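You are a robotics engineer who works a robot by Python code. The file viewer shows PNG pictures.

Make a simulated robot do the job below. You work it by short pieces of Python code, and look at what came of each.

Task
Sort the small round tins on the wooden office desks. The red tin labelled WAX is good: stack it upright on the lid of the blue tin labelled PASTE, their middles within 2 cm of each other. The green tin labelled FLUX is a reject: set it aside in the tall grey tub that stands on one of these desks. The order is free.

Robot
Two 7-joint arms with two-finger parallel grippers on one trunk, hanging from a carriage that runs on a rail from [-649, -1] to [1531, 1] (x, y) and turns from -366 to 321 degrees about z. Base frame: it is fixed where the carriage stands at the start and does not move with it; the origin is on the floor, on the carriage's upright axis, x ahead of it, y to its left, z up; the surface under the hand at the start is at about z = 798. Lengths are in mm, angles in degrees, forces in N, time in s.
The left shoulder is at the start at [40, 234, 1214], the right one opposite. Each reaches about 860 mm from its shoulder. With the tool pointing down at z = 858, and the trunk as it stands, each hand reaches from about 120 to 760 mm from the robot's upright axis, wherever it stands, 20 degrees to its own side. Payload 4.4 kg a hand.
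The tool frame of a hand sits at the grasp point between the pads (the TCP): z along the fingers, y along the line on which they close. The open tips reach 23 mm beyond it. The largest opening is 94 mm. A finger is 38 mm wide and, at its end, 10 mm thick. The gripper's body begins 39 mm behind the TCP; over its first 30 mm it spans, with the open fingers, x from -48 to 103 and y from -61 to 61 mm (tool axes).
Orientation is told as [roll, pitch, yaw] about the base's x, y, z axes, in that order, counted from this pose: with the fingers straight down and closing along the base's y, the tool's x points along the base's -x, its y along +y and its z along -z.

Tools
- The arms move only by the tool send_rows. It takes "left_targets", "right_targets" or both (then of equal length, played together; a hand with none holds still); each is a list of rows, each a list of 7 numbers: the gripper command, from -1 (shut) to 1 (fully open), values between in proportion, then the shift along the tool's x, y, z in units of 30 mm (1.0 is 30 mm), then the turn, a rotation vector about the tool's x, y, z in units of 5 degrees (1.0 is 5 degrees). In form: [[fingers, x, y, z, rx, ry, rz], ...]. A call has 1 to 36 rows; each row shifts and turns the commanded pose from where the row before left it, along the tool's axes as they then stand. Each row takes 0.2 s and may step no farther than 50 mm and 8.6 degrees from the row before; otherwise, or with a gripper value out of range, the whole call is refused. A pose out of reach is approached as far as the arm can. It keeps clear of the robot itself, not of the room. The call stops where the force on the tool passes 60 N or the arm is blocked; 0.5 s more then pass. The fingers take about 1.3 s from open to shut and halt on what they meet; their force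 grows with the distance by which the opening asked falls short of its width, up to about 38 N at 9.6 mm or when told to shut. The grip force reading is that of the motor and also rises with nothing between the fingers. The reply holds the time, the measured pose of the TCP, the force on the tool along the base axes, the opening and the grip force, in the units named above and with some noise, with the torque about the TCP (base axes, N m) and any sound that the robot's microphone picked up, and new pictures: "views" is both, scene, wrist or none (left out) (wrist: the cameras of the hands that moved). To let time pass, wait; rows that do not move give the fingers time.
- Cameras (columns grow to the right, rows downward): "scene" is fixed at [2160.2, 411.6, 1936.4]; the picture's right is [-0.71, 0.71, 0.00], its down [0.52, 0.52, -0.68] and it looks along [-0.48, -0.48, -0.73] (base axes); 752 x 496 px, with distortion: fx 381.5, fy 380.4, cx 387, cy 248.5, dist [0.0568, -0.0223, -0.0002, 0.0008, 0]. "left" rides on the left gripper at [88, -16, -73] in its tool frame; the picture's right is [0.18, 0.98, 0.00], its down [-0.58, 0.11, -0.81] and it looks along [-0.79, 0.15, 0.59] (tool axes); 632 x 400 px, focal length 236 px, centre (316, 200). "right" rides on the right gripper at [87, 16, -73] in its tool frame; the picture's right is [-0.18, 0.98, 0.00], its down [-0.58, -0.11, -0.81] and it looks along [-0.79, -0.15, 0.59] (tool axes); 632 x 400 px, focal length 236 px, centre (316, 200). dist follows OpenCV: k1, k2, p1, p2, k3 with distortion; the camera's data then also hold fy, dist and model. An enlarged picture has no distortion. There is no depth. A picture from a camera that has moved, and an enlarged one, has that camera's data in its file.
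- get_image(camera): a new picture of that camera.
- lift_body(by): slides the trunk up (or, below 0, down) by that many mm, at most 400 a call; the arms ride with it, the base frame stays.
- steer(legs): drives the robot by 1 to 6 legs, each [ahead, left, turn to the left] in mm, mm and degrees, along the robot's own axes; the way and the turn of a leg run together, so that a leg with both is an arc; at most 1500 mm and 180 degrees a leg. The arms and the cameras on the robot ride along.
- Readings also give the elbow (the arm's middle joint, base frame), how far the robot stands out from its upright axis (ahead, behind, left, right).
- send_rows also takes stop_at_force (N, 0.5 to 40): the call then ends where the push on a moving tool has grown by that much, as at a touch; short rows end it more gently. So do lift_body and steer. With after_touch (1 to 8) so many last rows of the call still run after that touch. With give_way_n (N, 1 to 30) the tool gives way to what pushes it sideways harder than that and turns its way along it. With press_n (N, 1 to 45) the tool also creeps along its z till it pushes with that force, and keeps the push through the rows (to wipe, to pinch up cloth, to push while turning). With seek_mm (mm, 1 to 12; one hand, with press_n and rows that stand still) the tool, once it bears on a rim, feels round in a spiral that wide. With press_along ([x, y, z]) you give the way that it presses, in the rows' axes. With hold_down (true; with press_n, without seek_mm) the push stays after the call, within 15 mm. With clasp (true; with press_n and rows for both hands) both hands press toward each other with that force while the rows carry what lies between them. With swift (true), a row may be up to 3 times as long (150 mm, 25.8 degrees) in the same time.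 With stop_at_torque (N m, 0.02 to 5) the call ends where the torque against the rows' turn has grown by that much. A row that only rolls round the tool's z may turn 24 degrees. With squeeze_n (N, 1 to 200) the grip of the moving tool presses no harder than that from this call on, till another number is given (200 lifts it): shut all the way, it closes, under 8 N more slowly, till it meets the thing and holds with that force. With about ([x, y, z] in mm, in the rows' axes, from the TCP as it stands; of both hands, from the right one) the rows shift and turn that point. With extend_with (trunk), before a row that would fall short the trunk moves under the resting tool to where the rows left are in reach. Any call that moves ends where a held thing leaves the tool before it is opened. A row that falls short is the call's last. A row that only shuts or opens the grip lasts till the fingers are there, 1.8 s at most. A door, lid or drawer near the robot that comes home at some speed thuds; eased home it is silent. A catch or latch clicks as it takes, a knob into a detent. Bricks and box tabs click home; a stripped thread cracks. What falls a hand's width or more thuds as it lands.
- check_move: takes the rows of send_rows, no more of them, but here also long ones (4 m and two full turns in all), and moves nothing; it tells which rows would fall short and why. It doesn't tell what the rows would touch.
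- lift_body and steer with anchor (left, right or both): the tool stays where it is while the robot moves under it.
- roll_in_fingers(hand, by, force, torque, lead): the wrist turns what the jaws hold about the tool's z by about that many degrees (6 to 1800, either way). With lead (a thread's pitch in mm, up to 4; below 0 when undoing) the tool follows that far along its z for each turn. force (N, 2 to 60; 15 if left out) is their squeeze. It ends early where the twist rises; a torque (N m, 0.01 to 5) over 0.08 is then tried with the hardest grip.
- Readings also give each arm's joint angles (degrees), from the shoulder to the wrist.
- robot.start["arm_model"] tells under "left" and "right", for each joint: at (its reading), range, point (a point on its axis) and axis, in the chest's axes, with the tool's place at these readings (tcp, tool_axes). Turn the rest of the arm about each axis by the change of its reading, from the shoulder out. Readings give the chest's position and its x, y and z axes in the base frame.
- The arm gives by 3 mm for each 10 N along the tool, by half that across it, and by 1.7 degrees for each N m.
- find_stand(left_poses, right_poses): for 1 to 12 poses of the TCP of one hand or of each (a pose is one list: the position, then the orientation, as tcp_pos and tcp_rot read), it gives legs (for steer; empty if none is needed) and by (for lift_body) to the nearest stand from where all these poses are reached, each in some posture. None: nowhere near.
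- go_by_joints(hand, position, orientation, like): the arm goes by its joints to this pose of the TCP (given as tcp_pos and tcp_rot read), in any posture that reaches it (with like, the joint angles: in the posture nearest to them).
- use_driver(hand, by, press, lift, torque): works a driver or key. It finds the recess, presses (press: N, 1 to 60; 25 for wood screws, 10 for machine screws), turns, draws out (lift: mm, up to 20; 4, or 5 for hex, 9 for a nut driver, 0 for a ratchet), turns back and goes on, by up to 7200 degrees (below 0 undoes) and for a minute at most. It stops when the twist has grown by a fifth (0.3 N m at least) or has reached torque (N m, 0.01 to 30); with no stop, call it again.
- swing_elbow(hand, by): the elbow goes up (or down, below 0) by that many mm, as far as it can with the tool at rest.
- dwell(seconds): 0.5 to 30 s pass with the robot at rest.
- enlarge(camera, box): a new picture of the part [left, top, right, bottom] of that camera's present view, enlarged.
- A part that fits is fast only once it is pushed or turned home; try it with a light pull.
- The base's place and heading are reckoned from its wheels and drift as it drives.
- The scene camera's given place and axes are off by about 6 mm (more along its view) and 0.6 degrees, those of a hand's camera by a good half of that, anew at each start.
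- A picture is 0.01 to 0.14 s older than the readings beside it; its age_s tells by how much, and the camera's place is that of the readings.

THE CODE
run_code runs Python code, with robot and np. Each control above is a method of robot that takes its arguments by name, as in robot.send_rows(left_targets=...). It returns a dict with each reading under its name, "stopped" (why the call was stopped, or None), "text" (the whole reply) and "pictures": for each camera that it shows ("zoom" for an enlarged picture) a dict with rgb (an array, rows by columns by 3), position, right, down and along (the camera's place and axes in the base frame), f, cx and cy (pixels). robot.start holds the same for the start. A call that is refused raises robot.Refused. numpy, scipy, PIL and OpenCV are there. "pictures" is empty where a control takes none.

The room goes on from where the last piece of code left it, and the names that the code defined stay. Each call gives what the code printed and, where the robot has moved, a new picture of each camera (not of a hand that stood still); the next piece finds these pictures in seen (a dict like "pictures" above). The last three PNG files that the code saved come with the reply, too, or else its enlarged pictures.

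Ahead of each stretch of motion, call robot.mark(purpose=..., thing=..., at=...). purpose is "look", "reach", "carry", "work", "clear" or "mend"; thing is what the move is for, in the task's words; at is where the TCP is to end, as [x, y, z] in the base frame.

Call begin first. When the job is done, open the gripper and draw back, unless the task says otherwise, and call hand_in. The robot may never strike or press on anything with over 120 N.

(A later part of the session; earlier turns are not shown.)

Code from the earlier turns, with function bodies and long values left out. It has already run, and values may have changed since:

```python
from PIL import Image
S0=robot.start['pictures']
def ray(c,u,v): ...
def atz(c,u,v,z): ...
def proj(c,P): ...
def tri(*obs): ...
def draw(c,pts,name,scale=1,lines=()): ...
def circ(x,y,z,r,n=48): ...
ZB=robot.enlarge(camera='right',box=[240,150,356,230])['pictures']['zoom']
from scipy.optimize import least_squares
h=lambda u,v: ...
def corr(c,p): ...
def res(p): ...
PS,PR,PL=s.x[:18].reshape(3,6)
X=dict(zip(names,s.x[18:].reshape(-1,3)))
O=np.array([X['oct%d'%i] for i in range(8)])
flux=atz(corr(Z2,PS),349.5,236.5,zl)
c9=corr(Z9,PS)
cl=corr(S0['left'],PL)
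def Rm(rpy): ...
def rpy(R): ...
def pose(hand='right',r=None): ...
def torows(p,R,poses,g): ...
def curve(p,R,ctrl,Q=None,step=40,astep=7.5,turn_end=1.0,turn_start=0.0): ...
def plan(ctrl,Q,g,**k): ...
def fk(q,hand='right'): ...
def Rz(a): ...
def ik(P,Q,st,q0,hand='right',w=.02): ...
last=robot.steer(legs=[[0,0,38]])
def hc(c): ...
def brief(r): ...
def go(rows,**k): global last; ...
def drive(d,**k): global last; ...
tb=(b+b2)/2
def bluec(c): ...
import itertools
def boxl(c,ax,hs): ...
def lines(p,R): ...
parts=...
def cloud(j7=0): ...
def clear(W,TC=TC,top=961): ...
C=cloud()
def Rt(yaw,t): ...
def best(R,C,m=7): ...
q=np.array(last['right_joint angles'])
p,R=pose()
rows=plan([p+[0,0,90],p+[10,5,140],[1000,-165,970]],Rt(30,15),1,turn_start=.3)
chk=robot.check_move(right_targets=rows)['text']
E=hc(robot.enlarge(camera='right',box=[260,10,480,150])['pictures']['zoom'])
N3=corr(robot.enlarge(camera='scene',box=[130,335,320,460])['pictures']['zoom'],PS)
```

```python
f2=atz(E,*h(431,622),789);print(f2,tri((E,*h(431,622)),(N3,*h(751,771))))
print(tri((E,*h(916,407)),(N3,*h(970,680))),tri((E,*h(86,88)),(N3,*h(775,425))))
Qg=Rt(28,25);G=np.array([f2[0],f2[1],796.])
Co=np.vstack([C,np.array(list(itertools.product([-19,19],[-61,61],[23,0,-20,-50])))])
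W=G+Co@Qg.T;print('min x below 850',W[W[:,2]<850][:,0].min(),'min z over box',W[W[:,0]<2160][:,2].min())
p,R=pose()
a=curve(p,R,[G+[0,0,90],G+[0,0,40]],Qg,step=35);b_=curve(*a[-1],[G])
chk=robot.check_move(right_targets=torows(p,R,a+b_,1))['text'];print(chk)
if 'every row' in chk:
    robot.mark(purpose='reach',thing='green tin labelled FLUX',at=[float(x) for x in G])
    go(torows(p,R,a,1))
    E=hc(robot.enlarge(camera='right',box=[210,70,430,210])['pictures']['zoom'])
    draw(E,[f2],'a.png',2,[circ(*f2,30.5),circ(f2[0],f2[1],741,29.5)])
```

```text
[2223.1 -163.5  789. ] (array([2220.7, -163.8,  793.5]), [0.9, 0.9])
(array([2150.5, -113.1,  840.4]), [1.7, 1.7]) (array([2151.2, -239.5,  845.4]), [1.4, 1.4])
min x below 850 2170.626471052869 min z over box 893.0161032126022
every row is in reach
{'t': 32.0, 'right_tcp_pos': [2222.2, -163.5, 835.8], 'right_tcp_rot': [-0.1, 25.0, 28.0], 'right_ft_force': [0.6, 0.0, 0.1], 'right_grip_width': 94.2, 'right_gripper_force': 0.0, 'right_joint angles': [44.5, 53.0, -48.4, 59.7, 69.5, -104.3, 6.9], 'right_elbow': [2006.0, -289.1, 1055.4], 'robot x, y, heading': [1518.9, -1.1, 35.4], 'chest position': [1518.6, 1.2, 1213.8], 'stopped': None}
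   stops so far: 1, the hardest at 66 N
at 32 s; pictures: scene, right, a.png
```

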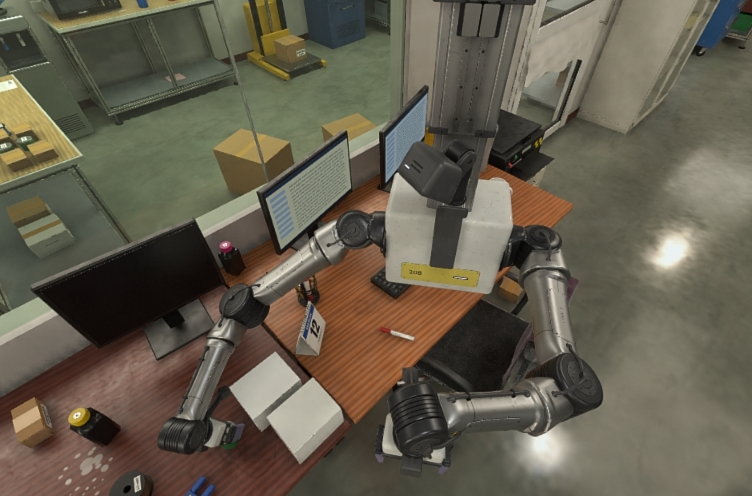

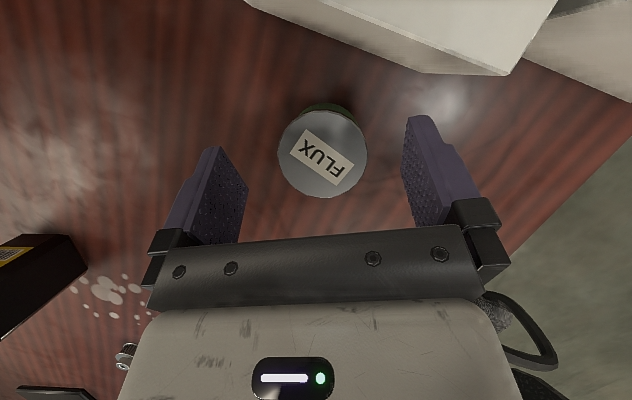

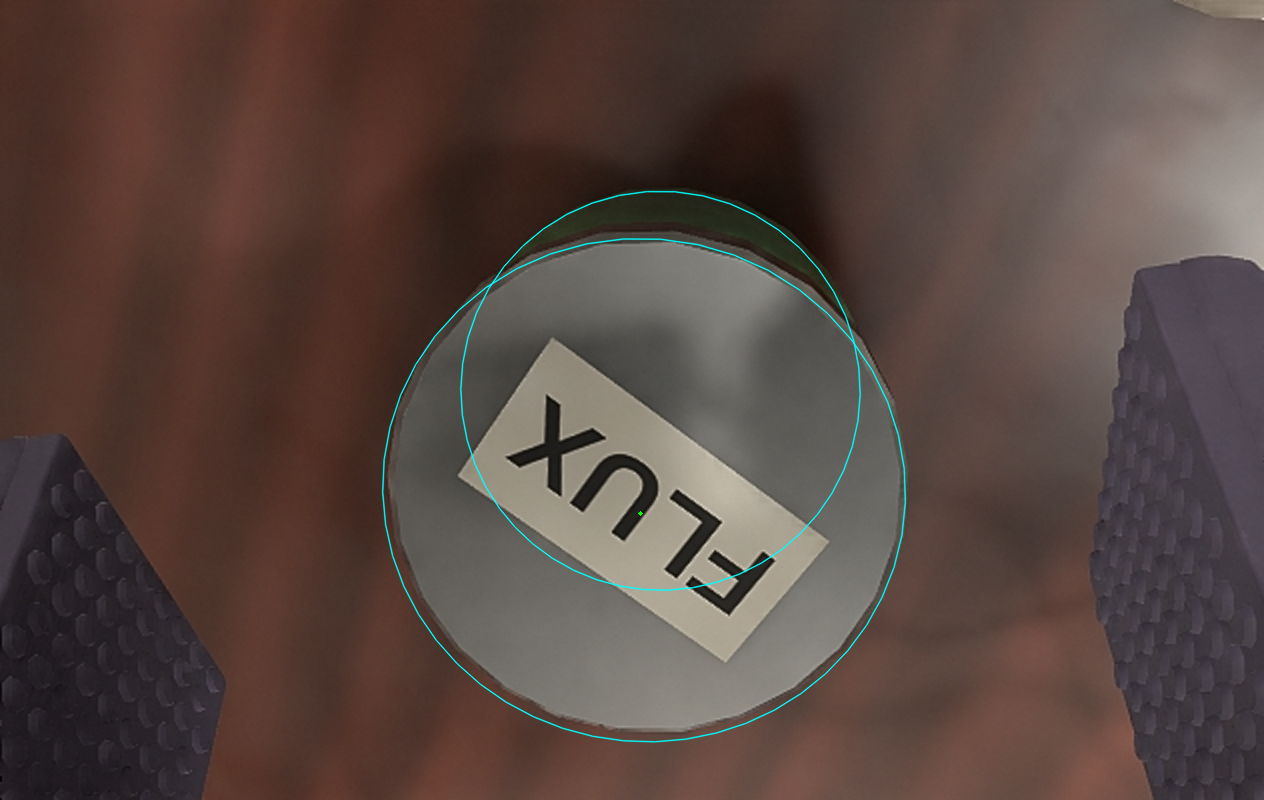

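```python
G=np.array([2222.0,-163.8,795.])
go(plan([G],Qg,1),stop_at_force=10)
```

```text
{'t': 34.0, 'right_tcp_pos': [2221.1, -163.6, 795.5], 'right_tcp_rot': [-0.3, 25.0, 27.9], 'right_ft_force': [-0.2, 1.0, -0.3], 'right_grip_width': 94.2, 'right_gripper_force': 0.2, 'right_joint angles': [43.3, 49.7, -49.2, 53.5, 67.5, -100.0, 4.1], 'right_elbow': [2000.3, -273.6, 1036.5], 'robot x, y, heading': [1518.9, -1.1, 35.4], 'chest position': [1518.5, 1.2, 1213.8], 'stopped': None}
   stops so far: 1, the hardest at 66 N
at 34 s; pictures: scene, right
```

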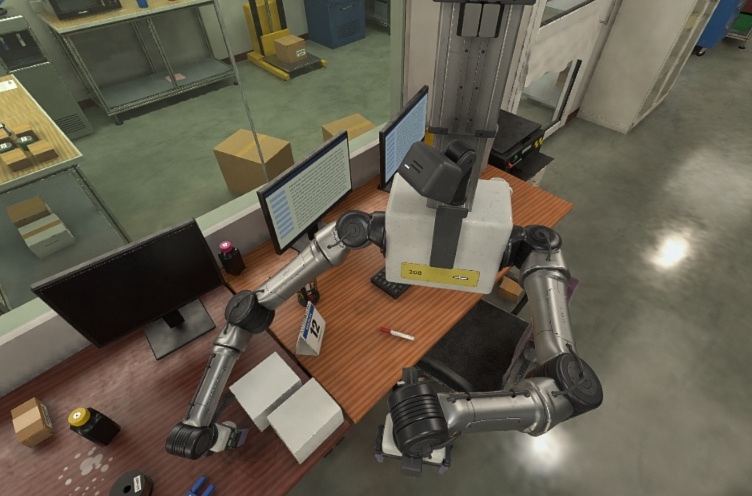

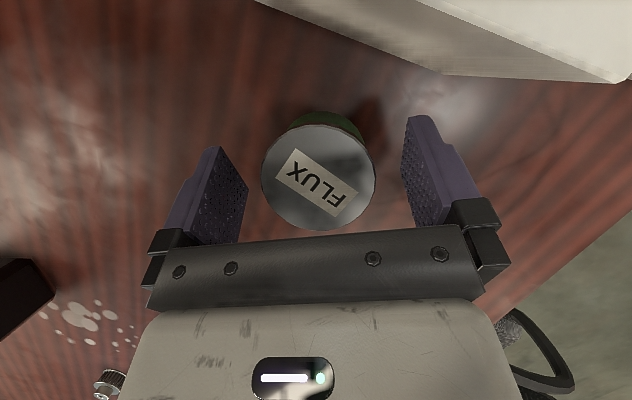

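```python
go([[-1,0,0,0,0,0,0]],squeeze_n=25)
p,R=pose()
a=curve(p,R,[p+[0,0,170],p+[-10,-10,240],[2070,-270,1050]],Rt(10,25),turn_start=.35)
o2=np.array([1519-110,0,0])
more=[(o2+[612,-490,1045],Rt(-19,25)),(o2+[612,-490,868],Rt(-19,25))]
chk=robot.check_move(right_targets=torows(p,R,a+more,-1))['text'];print(chk)
if 'every row' in chk and 55<last['right_grip_width']<66:
    robot.mark(purpose='carry',thing='green tin labelled FLUX',at=[612,-490,870])
    go(torows(p,R,a,-1))
    N3=corr(robot.enlarge(camera='scene',box=[130,270,320,400])['pictures']['zoom'],PS)
    draw(N3,[],'b.png',2)
```

```text
{'t': 35.9, 'right_tcp_pos': [2221.1, -163.6, 795.4], 'right_tcp_rot': [-0.3, 25.0, 27.9], 'right_ft_force': [0.0, -1.3, 0.1], 'right_grip_width': 61.1, 'right_gripper_force': 22.9, 'right_joint angles': [43.3, 49.7, -49.2, 53.6, 67.4, -100.0, 4.1], 'right_elbow': [2003.3, -274.8, 1036.4], 'robot x, y, heading': [1518.9, -1.1, 35.4], 'chest position': [1518.6, 1.1, 1213.8], 'stopped': None}
   right_mean force: [0.01, 0.0, -0.01]
   stops so far: 1, the hardest at 66 N
every row is in reach
{'t': 38.7, 'right_tcp_pos': [2071.0, -271.7, 1048.6], 'right_tcp_rot': [0.4, 24.8, 10.1], 'right_ft_force': [-0.3, -0.1, -1.6], 'right_grip_width': 61.1, 'right_gripper_force': 22.2, 'right_joint angles': [52.5, 98.2, -60.0, 108.9, 107.8, -101.0, 37.9], 'right_elbow': [1896.0, -479.0, 1243.3], 'robot x, y, heading': [1518.9, -1.1, 35.4], 'chest position': [1518.3, 0.9, 1214.3], 'stopped': None}
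   stops so far: 1, the hardest at 66 N
at 39 s; pictures: scene, right, b.png
```

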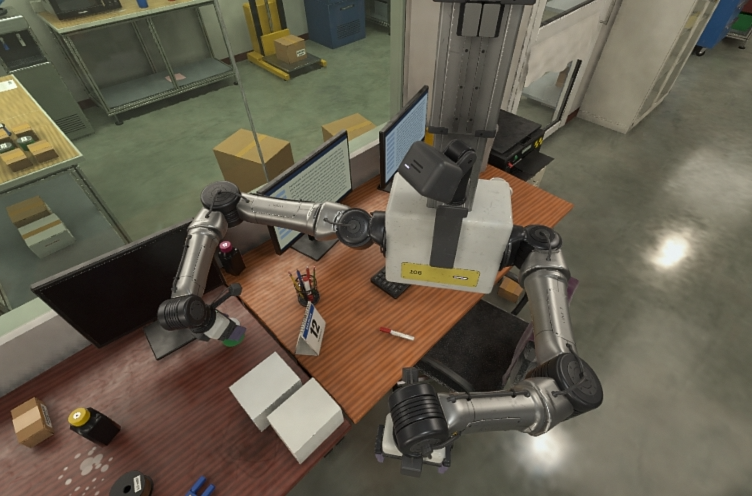

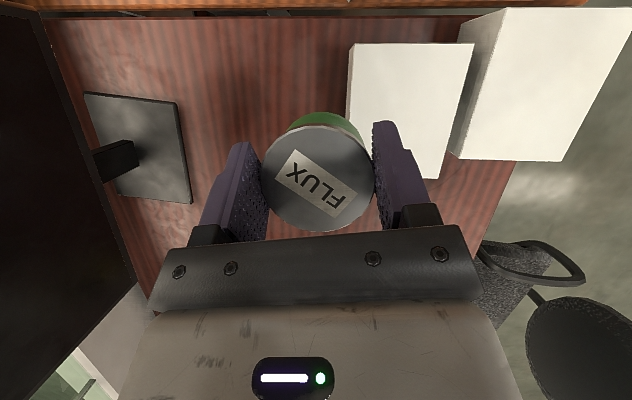

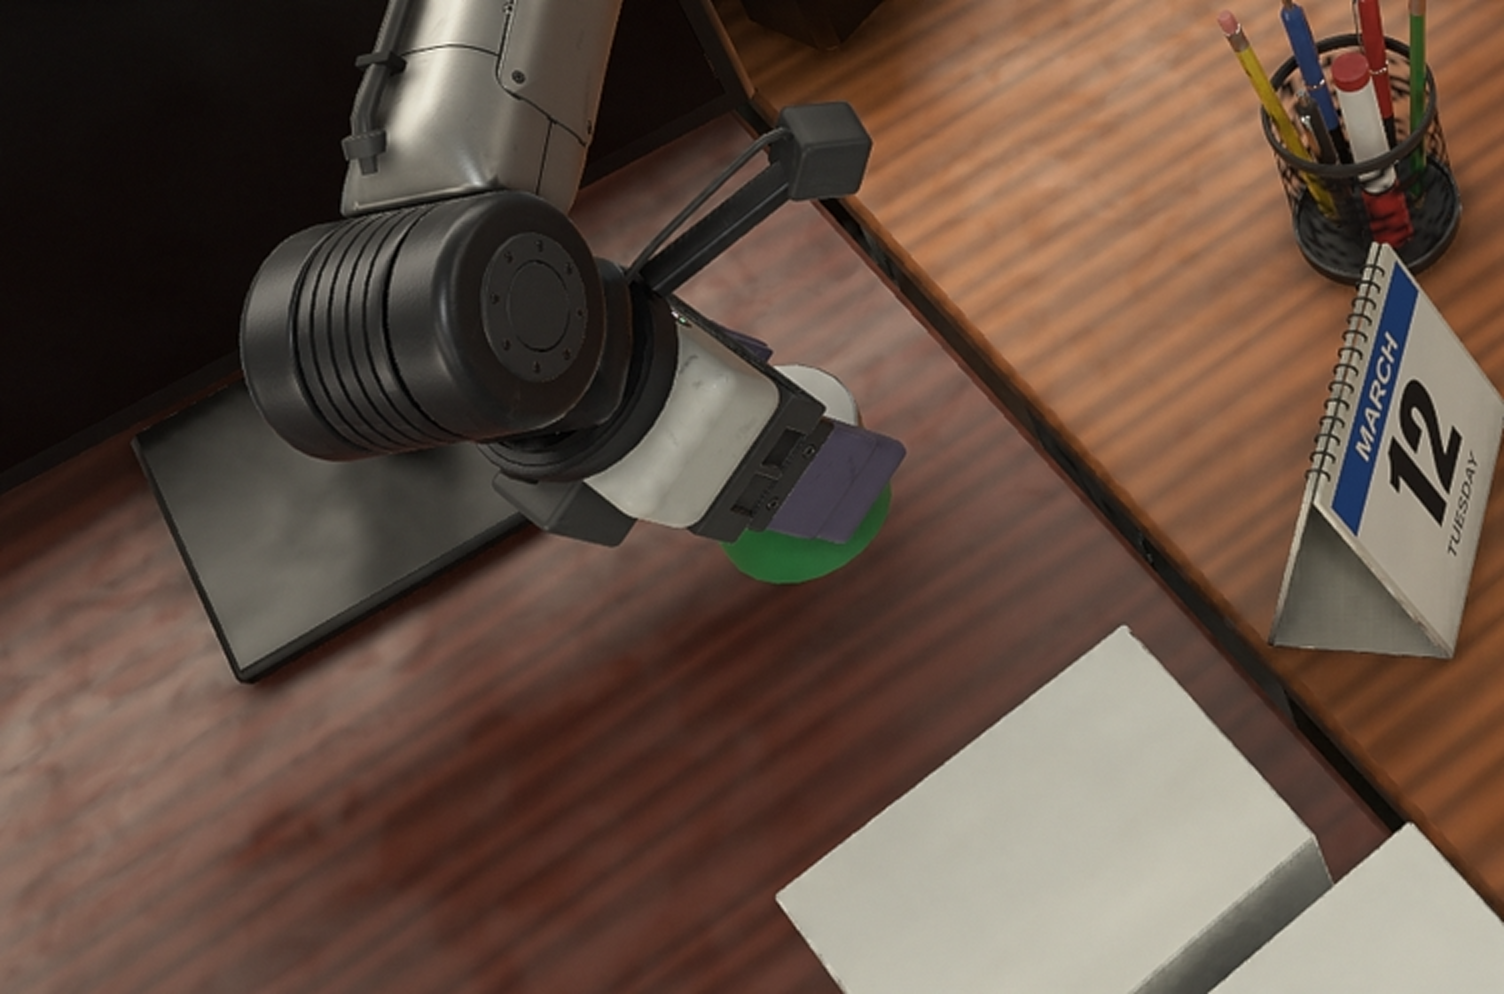

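```python
fb,e_=tri((c9,415,110),(corr(ZB,PR),*h(148,588)));print('far bottom',fb,e_)
o,d=ray(c9,419,22);t=((fb-o)[:2]@d[:2])/(d[:2]@d[:2]);print('far top',o+t*d)
print('near bottom',atz(c9,354,172,fb[2]),tri((c9,354,172),(cl,110,210)))
cc=dict(cl);cc['rgb']=cl['rgb'][100:400,0:200];cc['cy']-=100
draw(cc,[atz(c9,352,93,z) for z in(1100,1125,1150,1175,1200)]+[atz(c9,297,90,z) for z in(1100,1125,1150,1175,1200)],'a.png',3)
print(last['stands out'])
```

```text
far bottom [ 778.5 -683.6  861.3] [10.6, 10.6]
far top [ 780.6 -686.2 1155.4]
near bottom [1174.1 -575.7  861.3] (array([1188.9, -560.4,  876.9]), [0.7, 0.7])
[611.0, 94.0, 314.0, 671.0]
at 39 s; pictures: a.png
```

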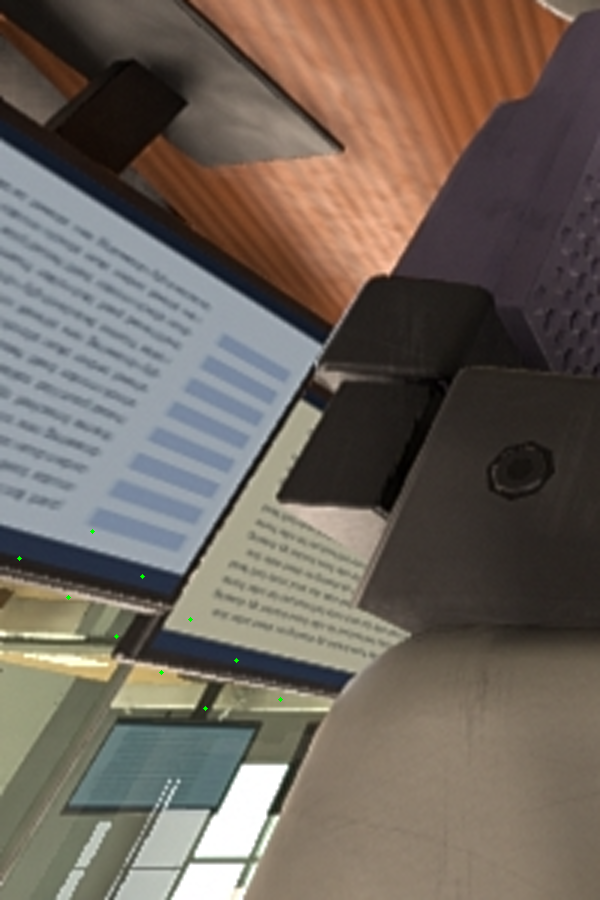

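```python
robot.mark(purpose='carry',thing='green tin labelled FLUX',at=[610,-489,870])
drive(110-last['robot x, y, heading'][0])
p,R=pose()
a=curve(p,R,[[615,-480,1055],[610,-489,1040]],Rt(-19,25))
chk=robot.check_move(right_targets=torows(p,R,a+[(np.array([610,-489,866.]),Rt(-19,25))],-1))['text'];print(chk)
if 'every row' in chk and not last['stopped'] and last['right_grip_width']>55:
    go(torows(p,R,a,-1))
    N4=corr(robot.enlarge(camera='scene',box=[420,60,560,185])['pictures']['zoom'],PS)
    draw(N4,[],'a.png',2,lines(*pose())+[O])
    E=hc(robot.get_image(camera='right')['pictures']['right']);draw(E,[],'b.png',2,[O])
```

```text
{'t': 46.2, 'right_tcp_pos': [641.2, -267.3, 1049.3], 'right_tcp_rot': [0.6, 24.8, 10.7], 'right_ft_force': [0.2, 0.2, -0.6], 'right_grip_width': 61.1, 'right_gripper_force': 22.6, 'right_joint angles': [52.5, 98.1, -60.0, 108.8, 107.8, -101.1, 37.9], 'right_elbow': [472.9, -476.4, 1241.5], 'robot x, y, heading': [90.3, -0.3, 36.3], 'chest position': [87.6, -0.6, 1213.7], 'stopped': None}
   stops so far: 1, the hardest at 66 N
every row is in reach
{'t': 48.2, 'right_tcp_pos': [610.5, -487.3, 1039.2], 'right_tcp_rot': [0.1, 25.1, -19.0], 'right_ft_force': [1.0, 0.1, -1.3], 'right_grip_width': 61.1, 'right_gripper_force': 22.8, 'right_joint angles': [52.9, 117.6, -80.8, 89.8, 118.2, -89.5, 22.8], 'right_elbow': [371.2, -511.6, 1305.9], 'robot x, y, heading': [90.2, -0.3, 36.3], 'chest position': [86.9, -0.1, 1214.7], 'stopped': None}
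   stops so far: 1, the hardest at 66 N
at 48 s; pictures: scene, right, left, a.png, b.png
```

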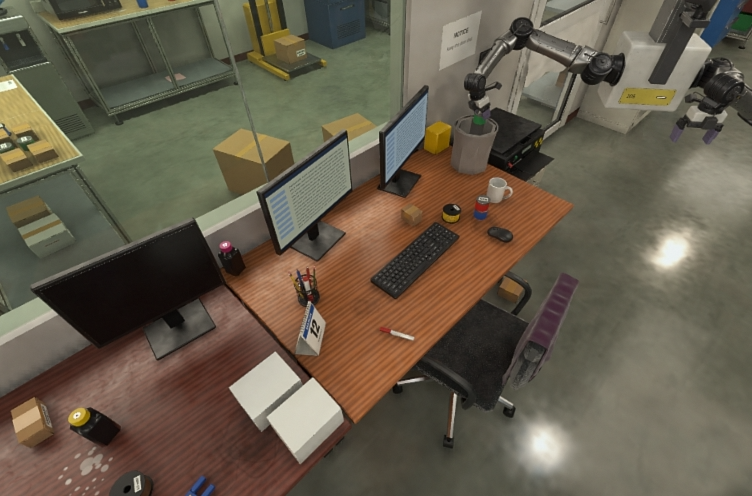

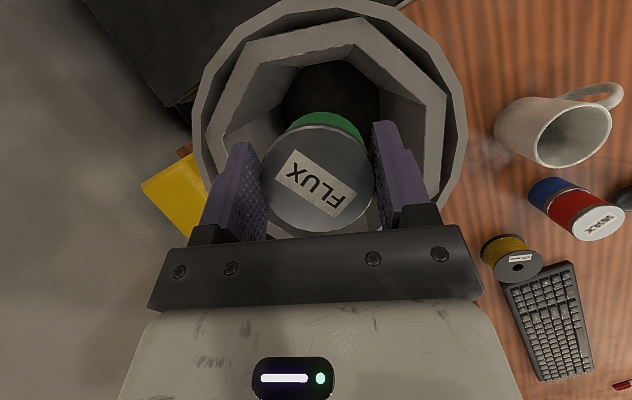

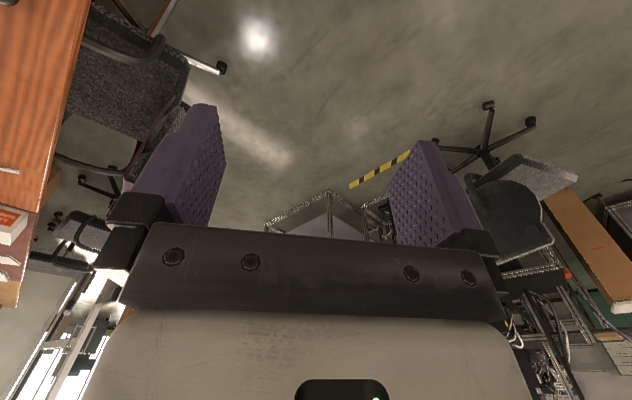

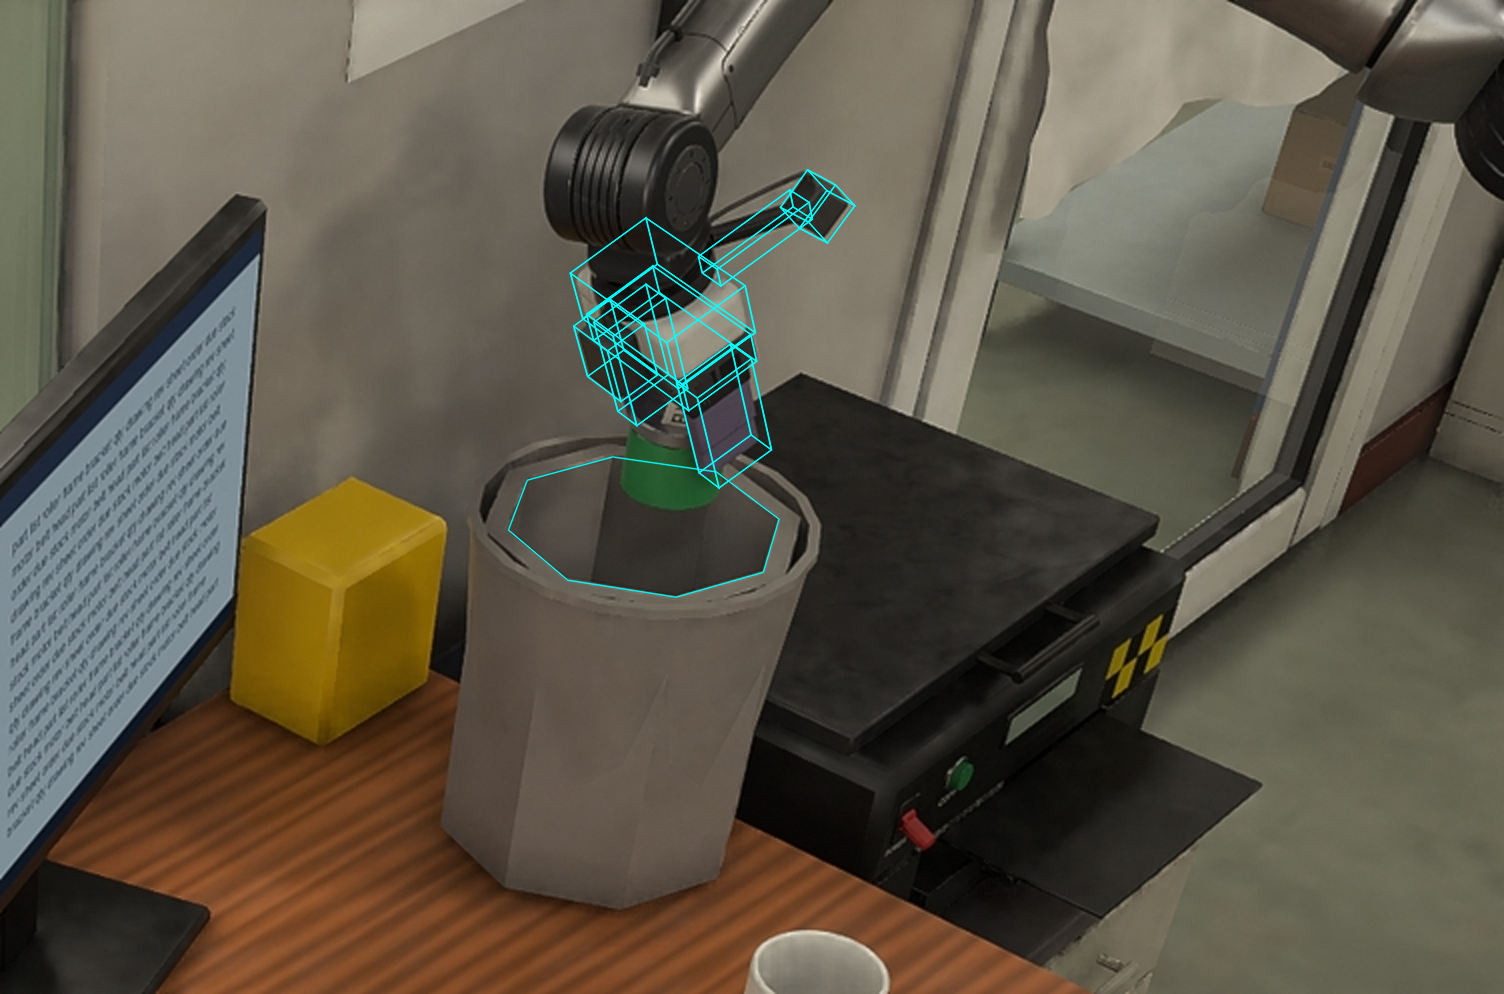

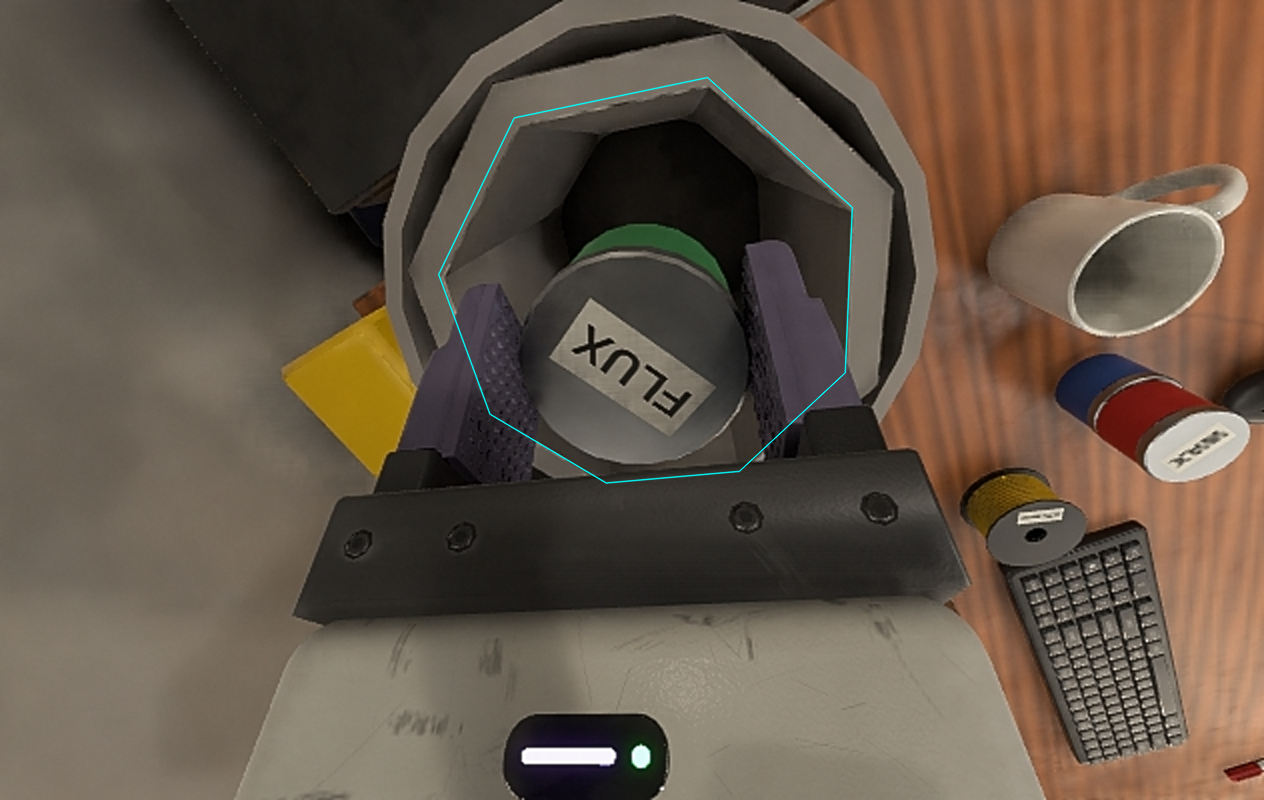

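```python
ob={4:(706,87),5:(520,127),6:(446,276),3:(851,209)}
def oc(x,k,r=84.5): a=np.radians(x[3]+45*k);return np.array([x[0]+r*np.cos(a),x[1]+r*np.sin(a),x[2]])
s=least_squares(lambda x:np.concatenate([proj(E,oc(x,k))[0]-h(*uv) for k,uv in ob.items()]),[623,-493,961,3.7]);print(s.x,s.fun);T=s.x
ob2={4:(686,119),5:(600,135),6:(562,205),3:(757,176)}
s=least_squares(lambda x:np.concatenate([proj(E,oc(x,k))[0]-h(*uv) for k,uv in ob2.items()]),[623,-493,750,3.7]);print('floor',s.x,s.fun)
Qt=Rt(-19,25)
qq=ik([612,-490,868],Qt,(88,36.3,1214),np.array(last['right_joint angles']));print(qq)
Cc=np.vstack([cloud(15),cloud(-15)])@Qt.T
out=[]
for dx in range(-26,1,2):
    for dy in range(-8,9,2):
        xy=T[:2]+(Rz(-19)@[dx,dy,0])[:2]
        out.append((round(min(clear(Cc+[*xy,z],T[:2],960).min() for z in(867,885,905)),1),dx,dy,xy))
out.sort(key=lambda o:-o[0]);print(out[:12])
for dx in(-10,-12,-14,-16,-18):
    xy=T[:2]+(Rz(-19)@[dx,0,0])[:2]
    print(dx,{k:round(float(clear(np.vstack(boxl(*v))@Qt.T+[*xy,867],T[:2],960).min()),1) for k,v in parts.items()},round(clear(Cc[-324:]+[*xy,867],T[:2],960).min(),1))
```

```text
[ 625.8 -492.8  957.7  -41. ] [ 0.8 -0.4  0.1 -0.2 -0.1  0.8 -0.9  0. ]
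floor [ 626.3 -494.3  734.2  -41.9] [ 1.2 -0.4  1.6 -0.4 -1.4  1.4 -1.6 -0.5]
(array([  48.2,  102.6, -100.2,   79.6,  123.8,  -66.7,   15.1]), 0.0, array([ 445.1, -490.3, 1244.5]))
[(np.float64(7.0), -12, 0, array([ 614.4, -488.9])), (np.float64(6.8), -14, -2, array([ 611.9, -490.2])), (np.float64(6.8), -14, 0, array([ 612.6, -488.3])), (np.float64(6.8), -14, 2, array([ 613.2, -486.4])), (np.float64(6.6), -14, -4, array([ 611.3, -492.1])), (np.float64(6.6), -12, -2, array([ 613.8, -490.8])), (np.float64(6.6), -12, 2, array([ 615.1, -487. ])), (np.float64(6.1), -14, 4, array([ 613.9, -484.5])), (np.float64(5.9), -16, -6, array([ 608.7, -493.3])), (np.float64(5.9), -16, -4, array([ 609.4, -491.4])), (np.float64(5.9), -16, -2, array([ 610. , -489.5])), (np.float64(5.9), -16, 0, array([ 610.7, -487.6]))]
-10 {'rail': 18.4, 'body': 6.6, 'box': 8.8, 'cam': 9.5, 'f1': 15.4, 'f2': 15.4, 'arm': 22.5} 7.7
-12 {'rail': 19.8, 'body': 8.0, 'box': 10.8, 'cam': 8.0, 'f1': 14.0, 'f2': 14.0, 'arm': 21.1} 7.7
-14 {'rail': 21.2, 'body': 9.5, 'box': 12.8, 'cam': 6.8, 'f1': 12.6, 'f2': 12.6, 'arm': 19.7} 7.9
-16 {'rail': 22.6, 'body': 10.9, 'box': 14.8, 'cam': 6.0, 'f1': 11.2, 'f2': 11.1, 'arm': 18.4} 8.4
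-18 {'rail': 24.0, 'body': 12.3, 'box': 16.8, 'cam': 5.3, 'f1': 9.8, 'f2': 9.7, 'arm': 17.3} 9.0
at 48 s; pictures: none, as the robot has not moved
```

```python
robot.mark(purpose='carry',thing='green tin labelled FLUX',at=[613.5,-488.6,865])
go(plan([[612.5,-488.4,935]],Qt,-1,step=28))
if not last['stopped']:
    p,R=pose()
    go(plan([[613.5,-488.6,915],[613.5,-488.6,865]],Qt,-1,step=12,turn_end=.4),stop_at_force=3)
N4=corr(robot.enlarge(camera='scene',box=[425,90,535,180])['pictures']['zoom'],PS)
draw(N4,[],'a.png',2,[O])
```

```text
{'t': 49.8, 'right_tcp_pos': [611.9, -488.8, 934.7], 'right_tcp_rot': [-0.2, 24.8, -19.0], 'right_ft_force': [-0.4, 0.6, -1.5], 'right_grip_width': 61.1, 'right_gripper_force': 22.9, 'right_joint angles': [52.3, 109.7, -93.8, 85.4, 118.7, -75.7, 19.6], 'right_elbow': [410.2, -503.2, 1270.9], 'robot x, y, heading': [90.2, -0.3, 36.3], 'chest position': [86.9, -0.1, 1214.7], 'stopped': None}
   stops so far: 1, the hardest at 66 N
{'t': 53.1, 'right_tcp_pos': [615.1, -488.2, 863.6], 'right_tcp_rot': [-0.2, 24.8, -19.0], 'right_ft_force': [-0.2, -0.3, -1.7], 'right_grip_width': 61.1, 'right_gripper_force': 22.8, 'right_joint angles': [50.8, 101.9, -101.9, 79.0, 122.7, -67.0, 15.8], 'right_elbow': [446.2, -486.7, 1241.3], 'robot x, y, heading': [90.2, -0.3, 36.3], 'chest position': [86.9, -0.1, 1214.7], 'stopped': None}
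   stops so far: 1, the hardest at 66 N
at 53 s; pictures: scene, right, a.png
```

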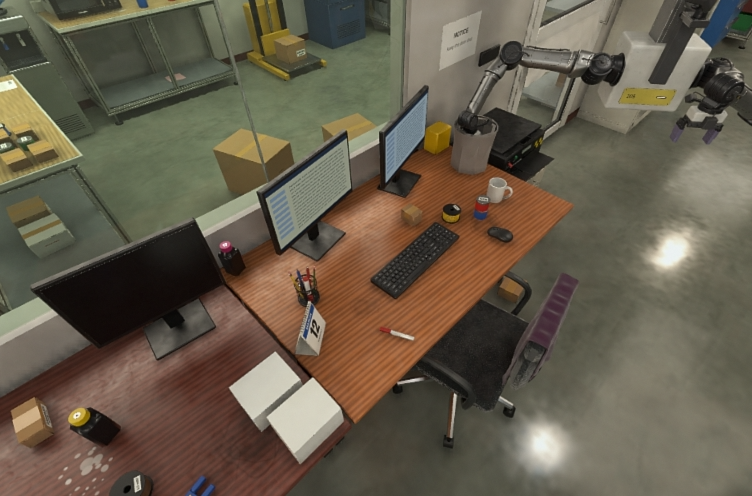

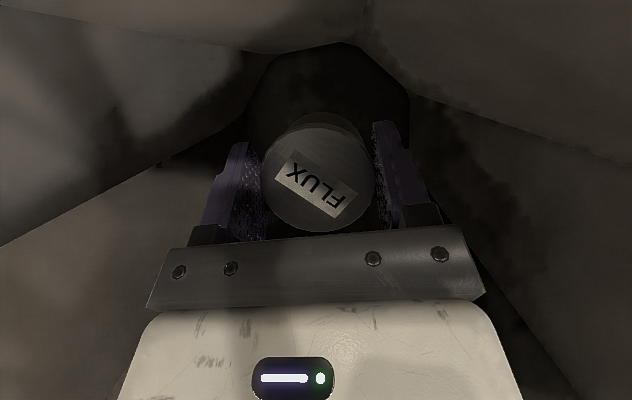

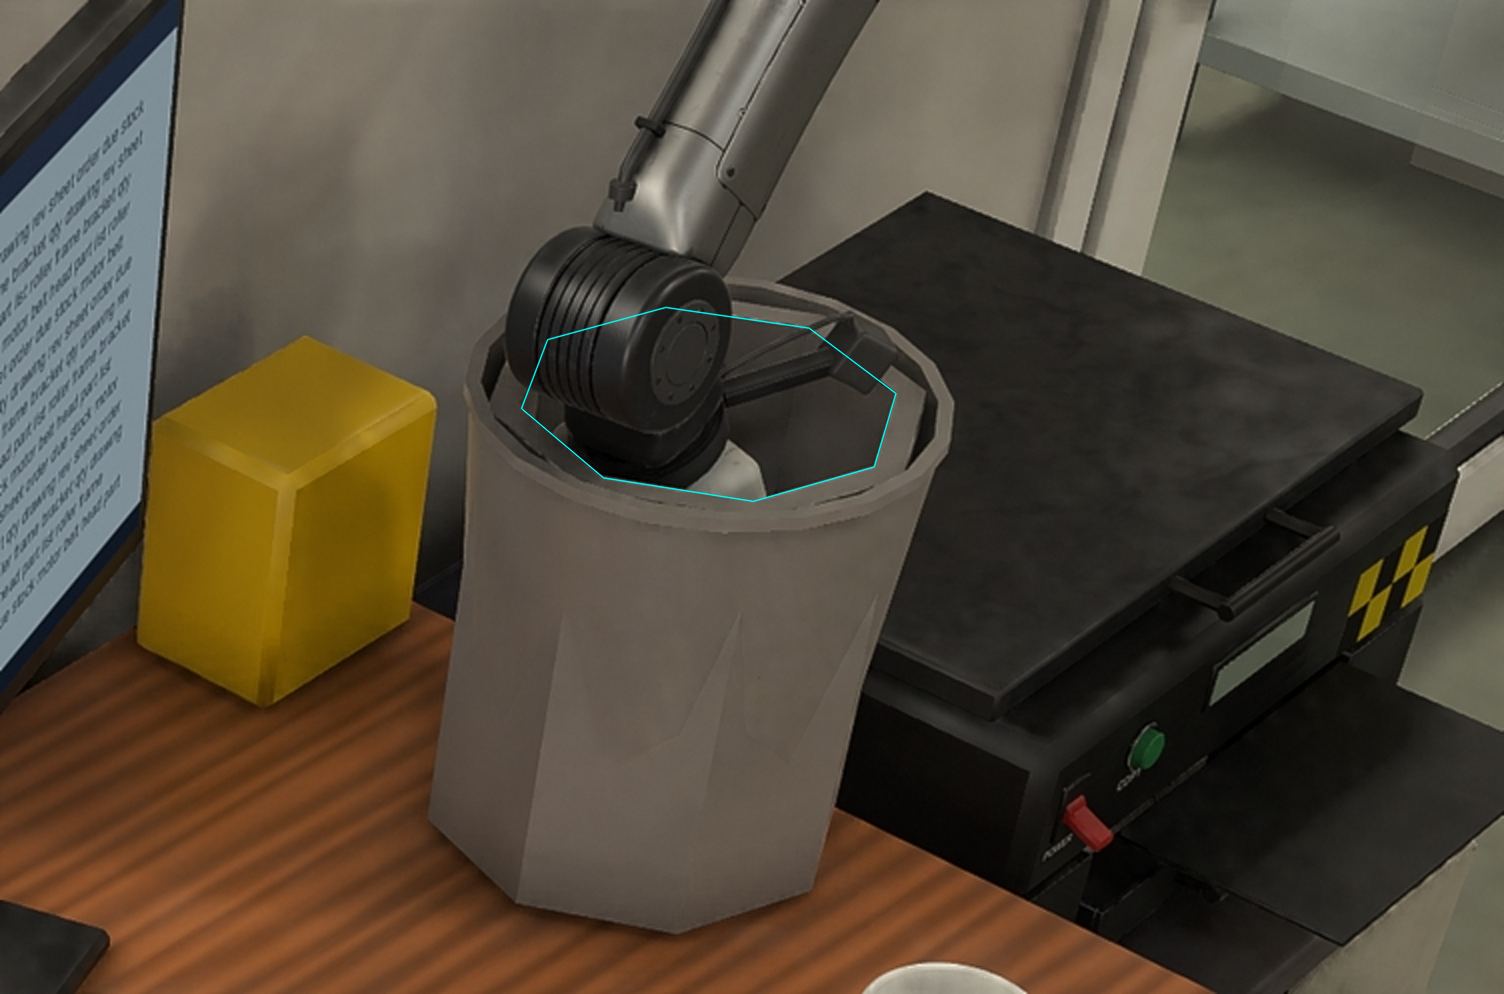

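```python
robot.mark(purpose='clear',thing='green tin labelled FLUX',at=[600,-470,1100])
go([[0.62,0,0,0,0,0,0]])
```

```text
{'t': 54.1, 'right_tcp_pos': [616.6, -488.8, 865.0], 'right_tcp_rot': [-0.1, 25.0, -18.9], 'right_ft_force': [-0.8, -0.4, -0.7], 'right_grip_width': 76.6, 'right_gripper_force': 0.0, 'right_joint angles': [50.8, 101.7, -102.0, 78.6, 123.0, -67.4, 15.4], 'right_elbow': [447.6, -489.6, 1241.6], 'robot x, y, heading': [90.2, -0.3, 36.3], 'chest position': [87.0, -0.2, 1214.7], 'stopped': None}
   right_mean force: [-0.18, 0.1, -0.66]
   stops so far: 1, the hardest at 66 N
at 54 s; pictures: scene, right
```

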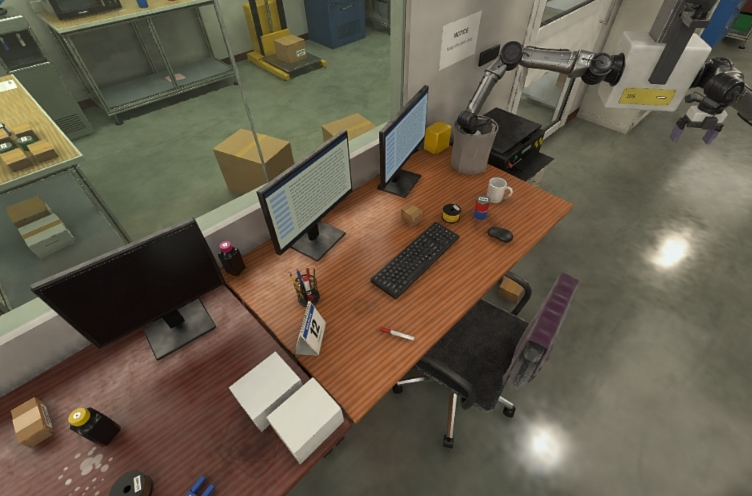

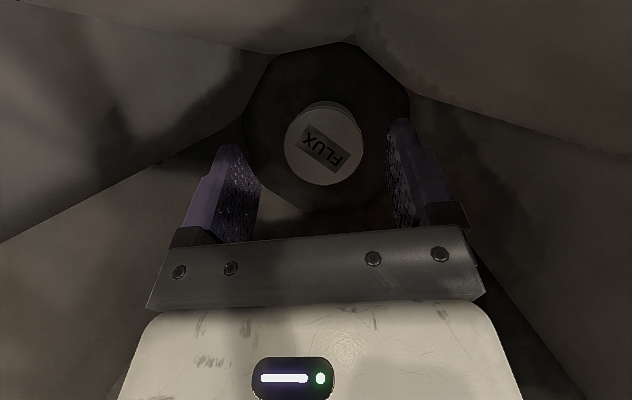

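```python
robot.mark(purpose='clear',thing='green tin labelled FLUX',at=[606,-484,1120])
p,R=pose()
zs=[870,880,895,915,940,970,1002,1036,1068,1095,1112,1120]
ps=[(np.array([np.interp(z,[865,880,915,1000,1120],[p[0],612,610,610,606]),np.interp(z,[865,915,1000,1120],[p[1],-487.5,-487.5,-484]),z]),R) for z in zs]
rows=torows(p,R,ps,[.62]*8+[1]*4)
chk=robot.check_move(right_targets=rows)['text'];print(chk)
if 'every row' in chk:
    go(rows)
    N5=corr(robot.enlarge(camera='scene',box=[420,150,550,250])['pictures']['zoom'],PS)
    draw(N5,[],'a.png',2,[circ(tb[0],tb[1],837,30.5),circ(*X['mug'],40)])
    E=hc(robot.enlarge(camera='right',box=[220,30,632,290])['pictures']['zoom']);draw(E,[],'b.png',2)
    sc=robot.get_image(camera='scene')['pictures']['scene']
    d=np.abs(sc['rgb'].astype(int)-S0['scene']['rgb'].astype(int)).sum(2)
    Image.fromarray(np.clip(d*2,0,255).astype(np.uint8)).save('c.png')
```

```text
every row is in reach
{'t': 57.0, 'right_tcp_pos': [603.0, -483.5, 1122.5], 'right_tcp_rot': [-0.2, 25.1, -19.0], 'right_ft_force': [0.4, 0.2, 0.4], 'right_grip_width': 94.2, 'right_gripper_force': 0.0, 'right_joint angles': [51.6, 122.6, -70.0, 91.1, 120.2, -99.6, 24.6], 'right_elbow': [348.4, -511.7, 1332.1], 'robot x, y, heading': [90.2, -0.3, 36.3], 'chest position': [87.0, 0.4, 1214.8], 'stopped': None}
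   stops so far: 1, the hardest at 66 N
at 57 s; pictures: scene, right, a.png, b.png, c.png
```

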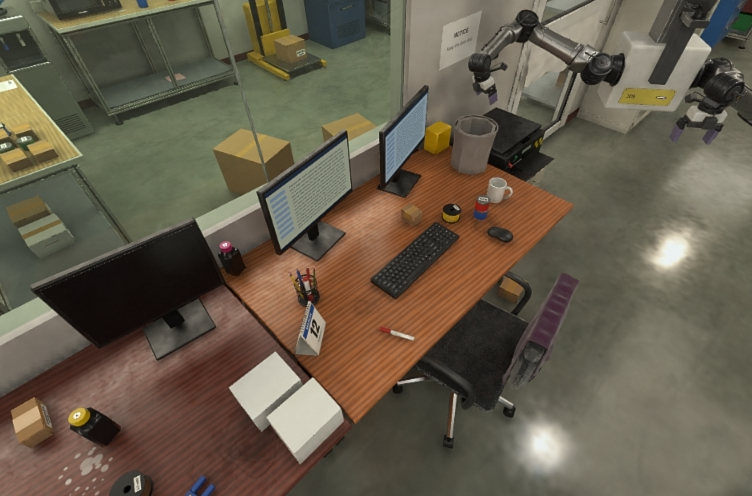

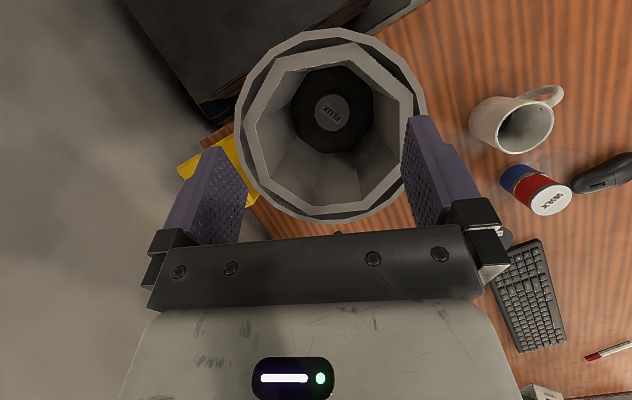

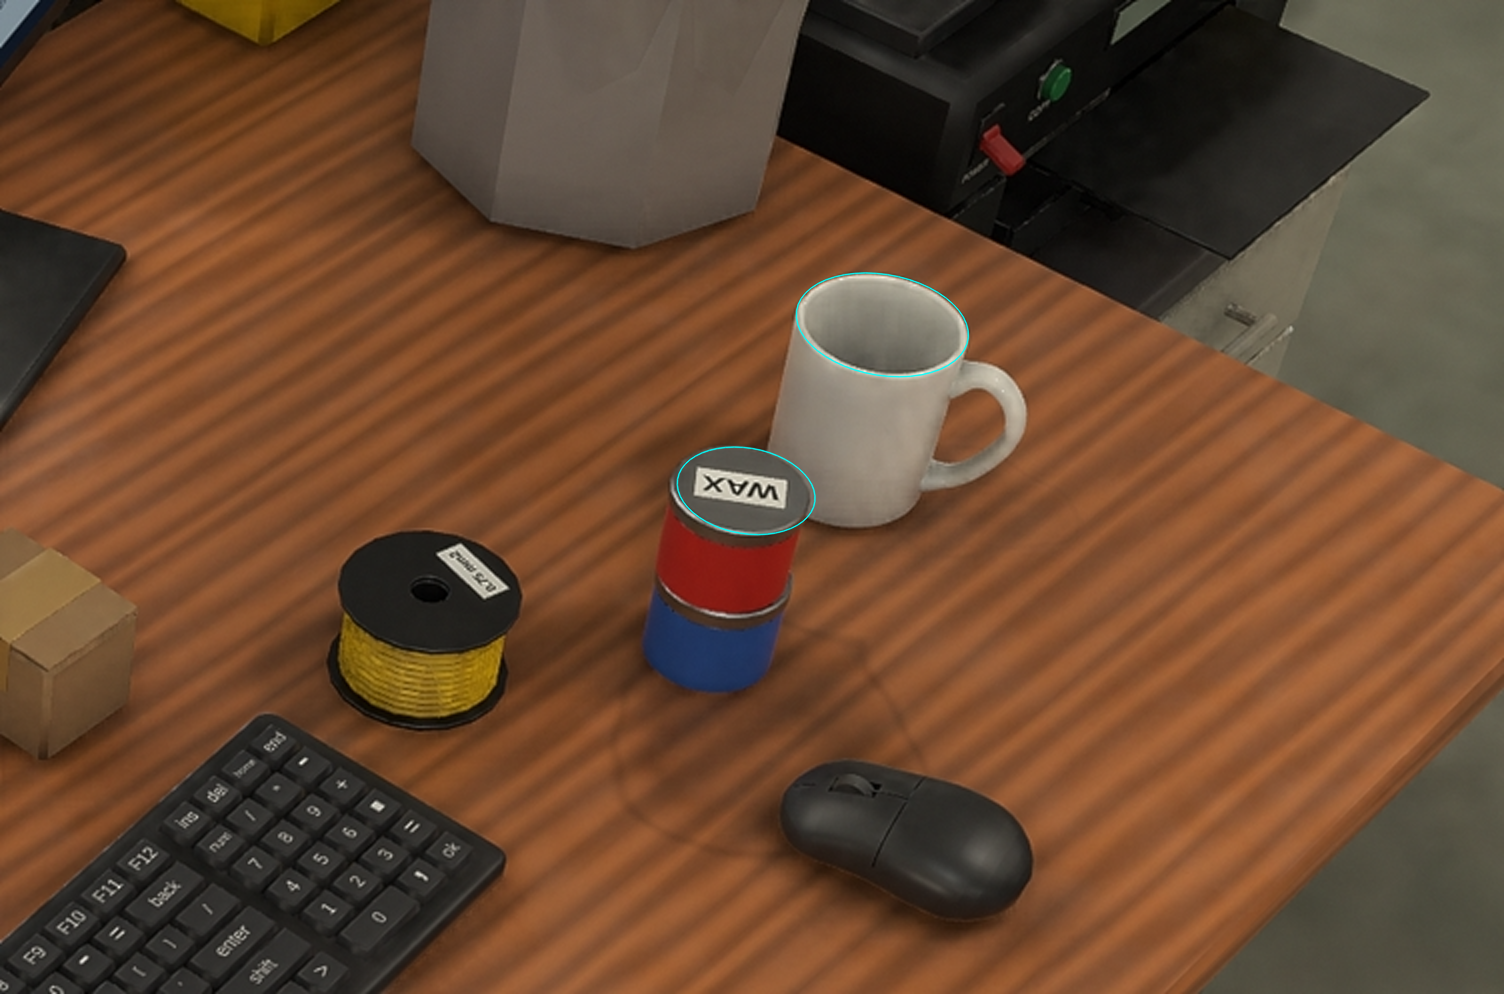

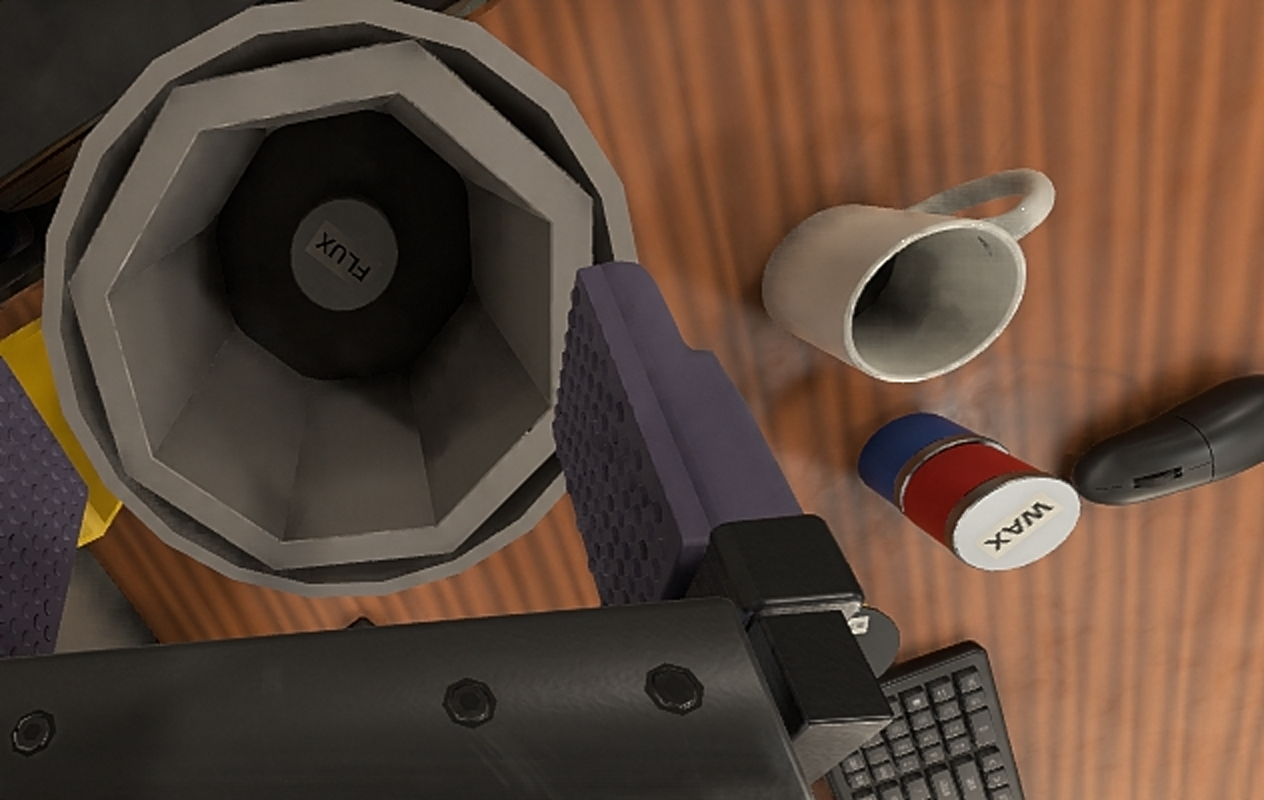

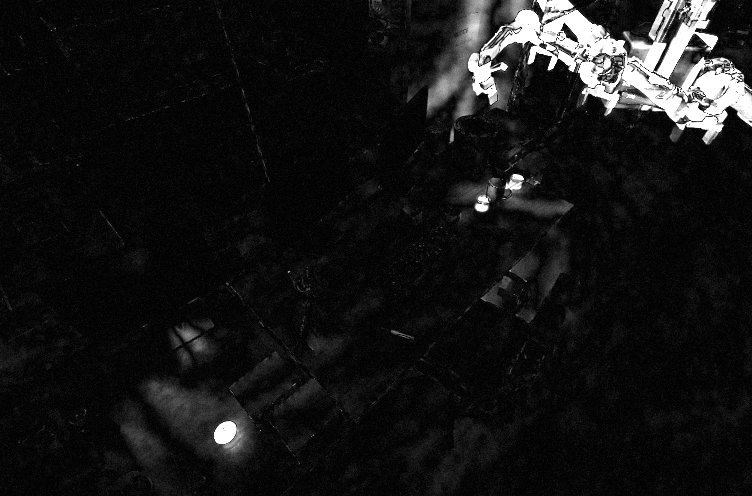

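Request:
hand_in()

```text
Handed in.
```

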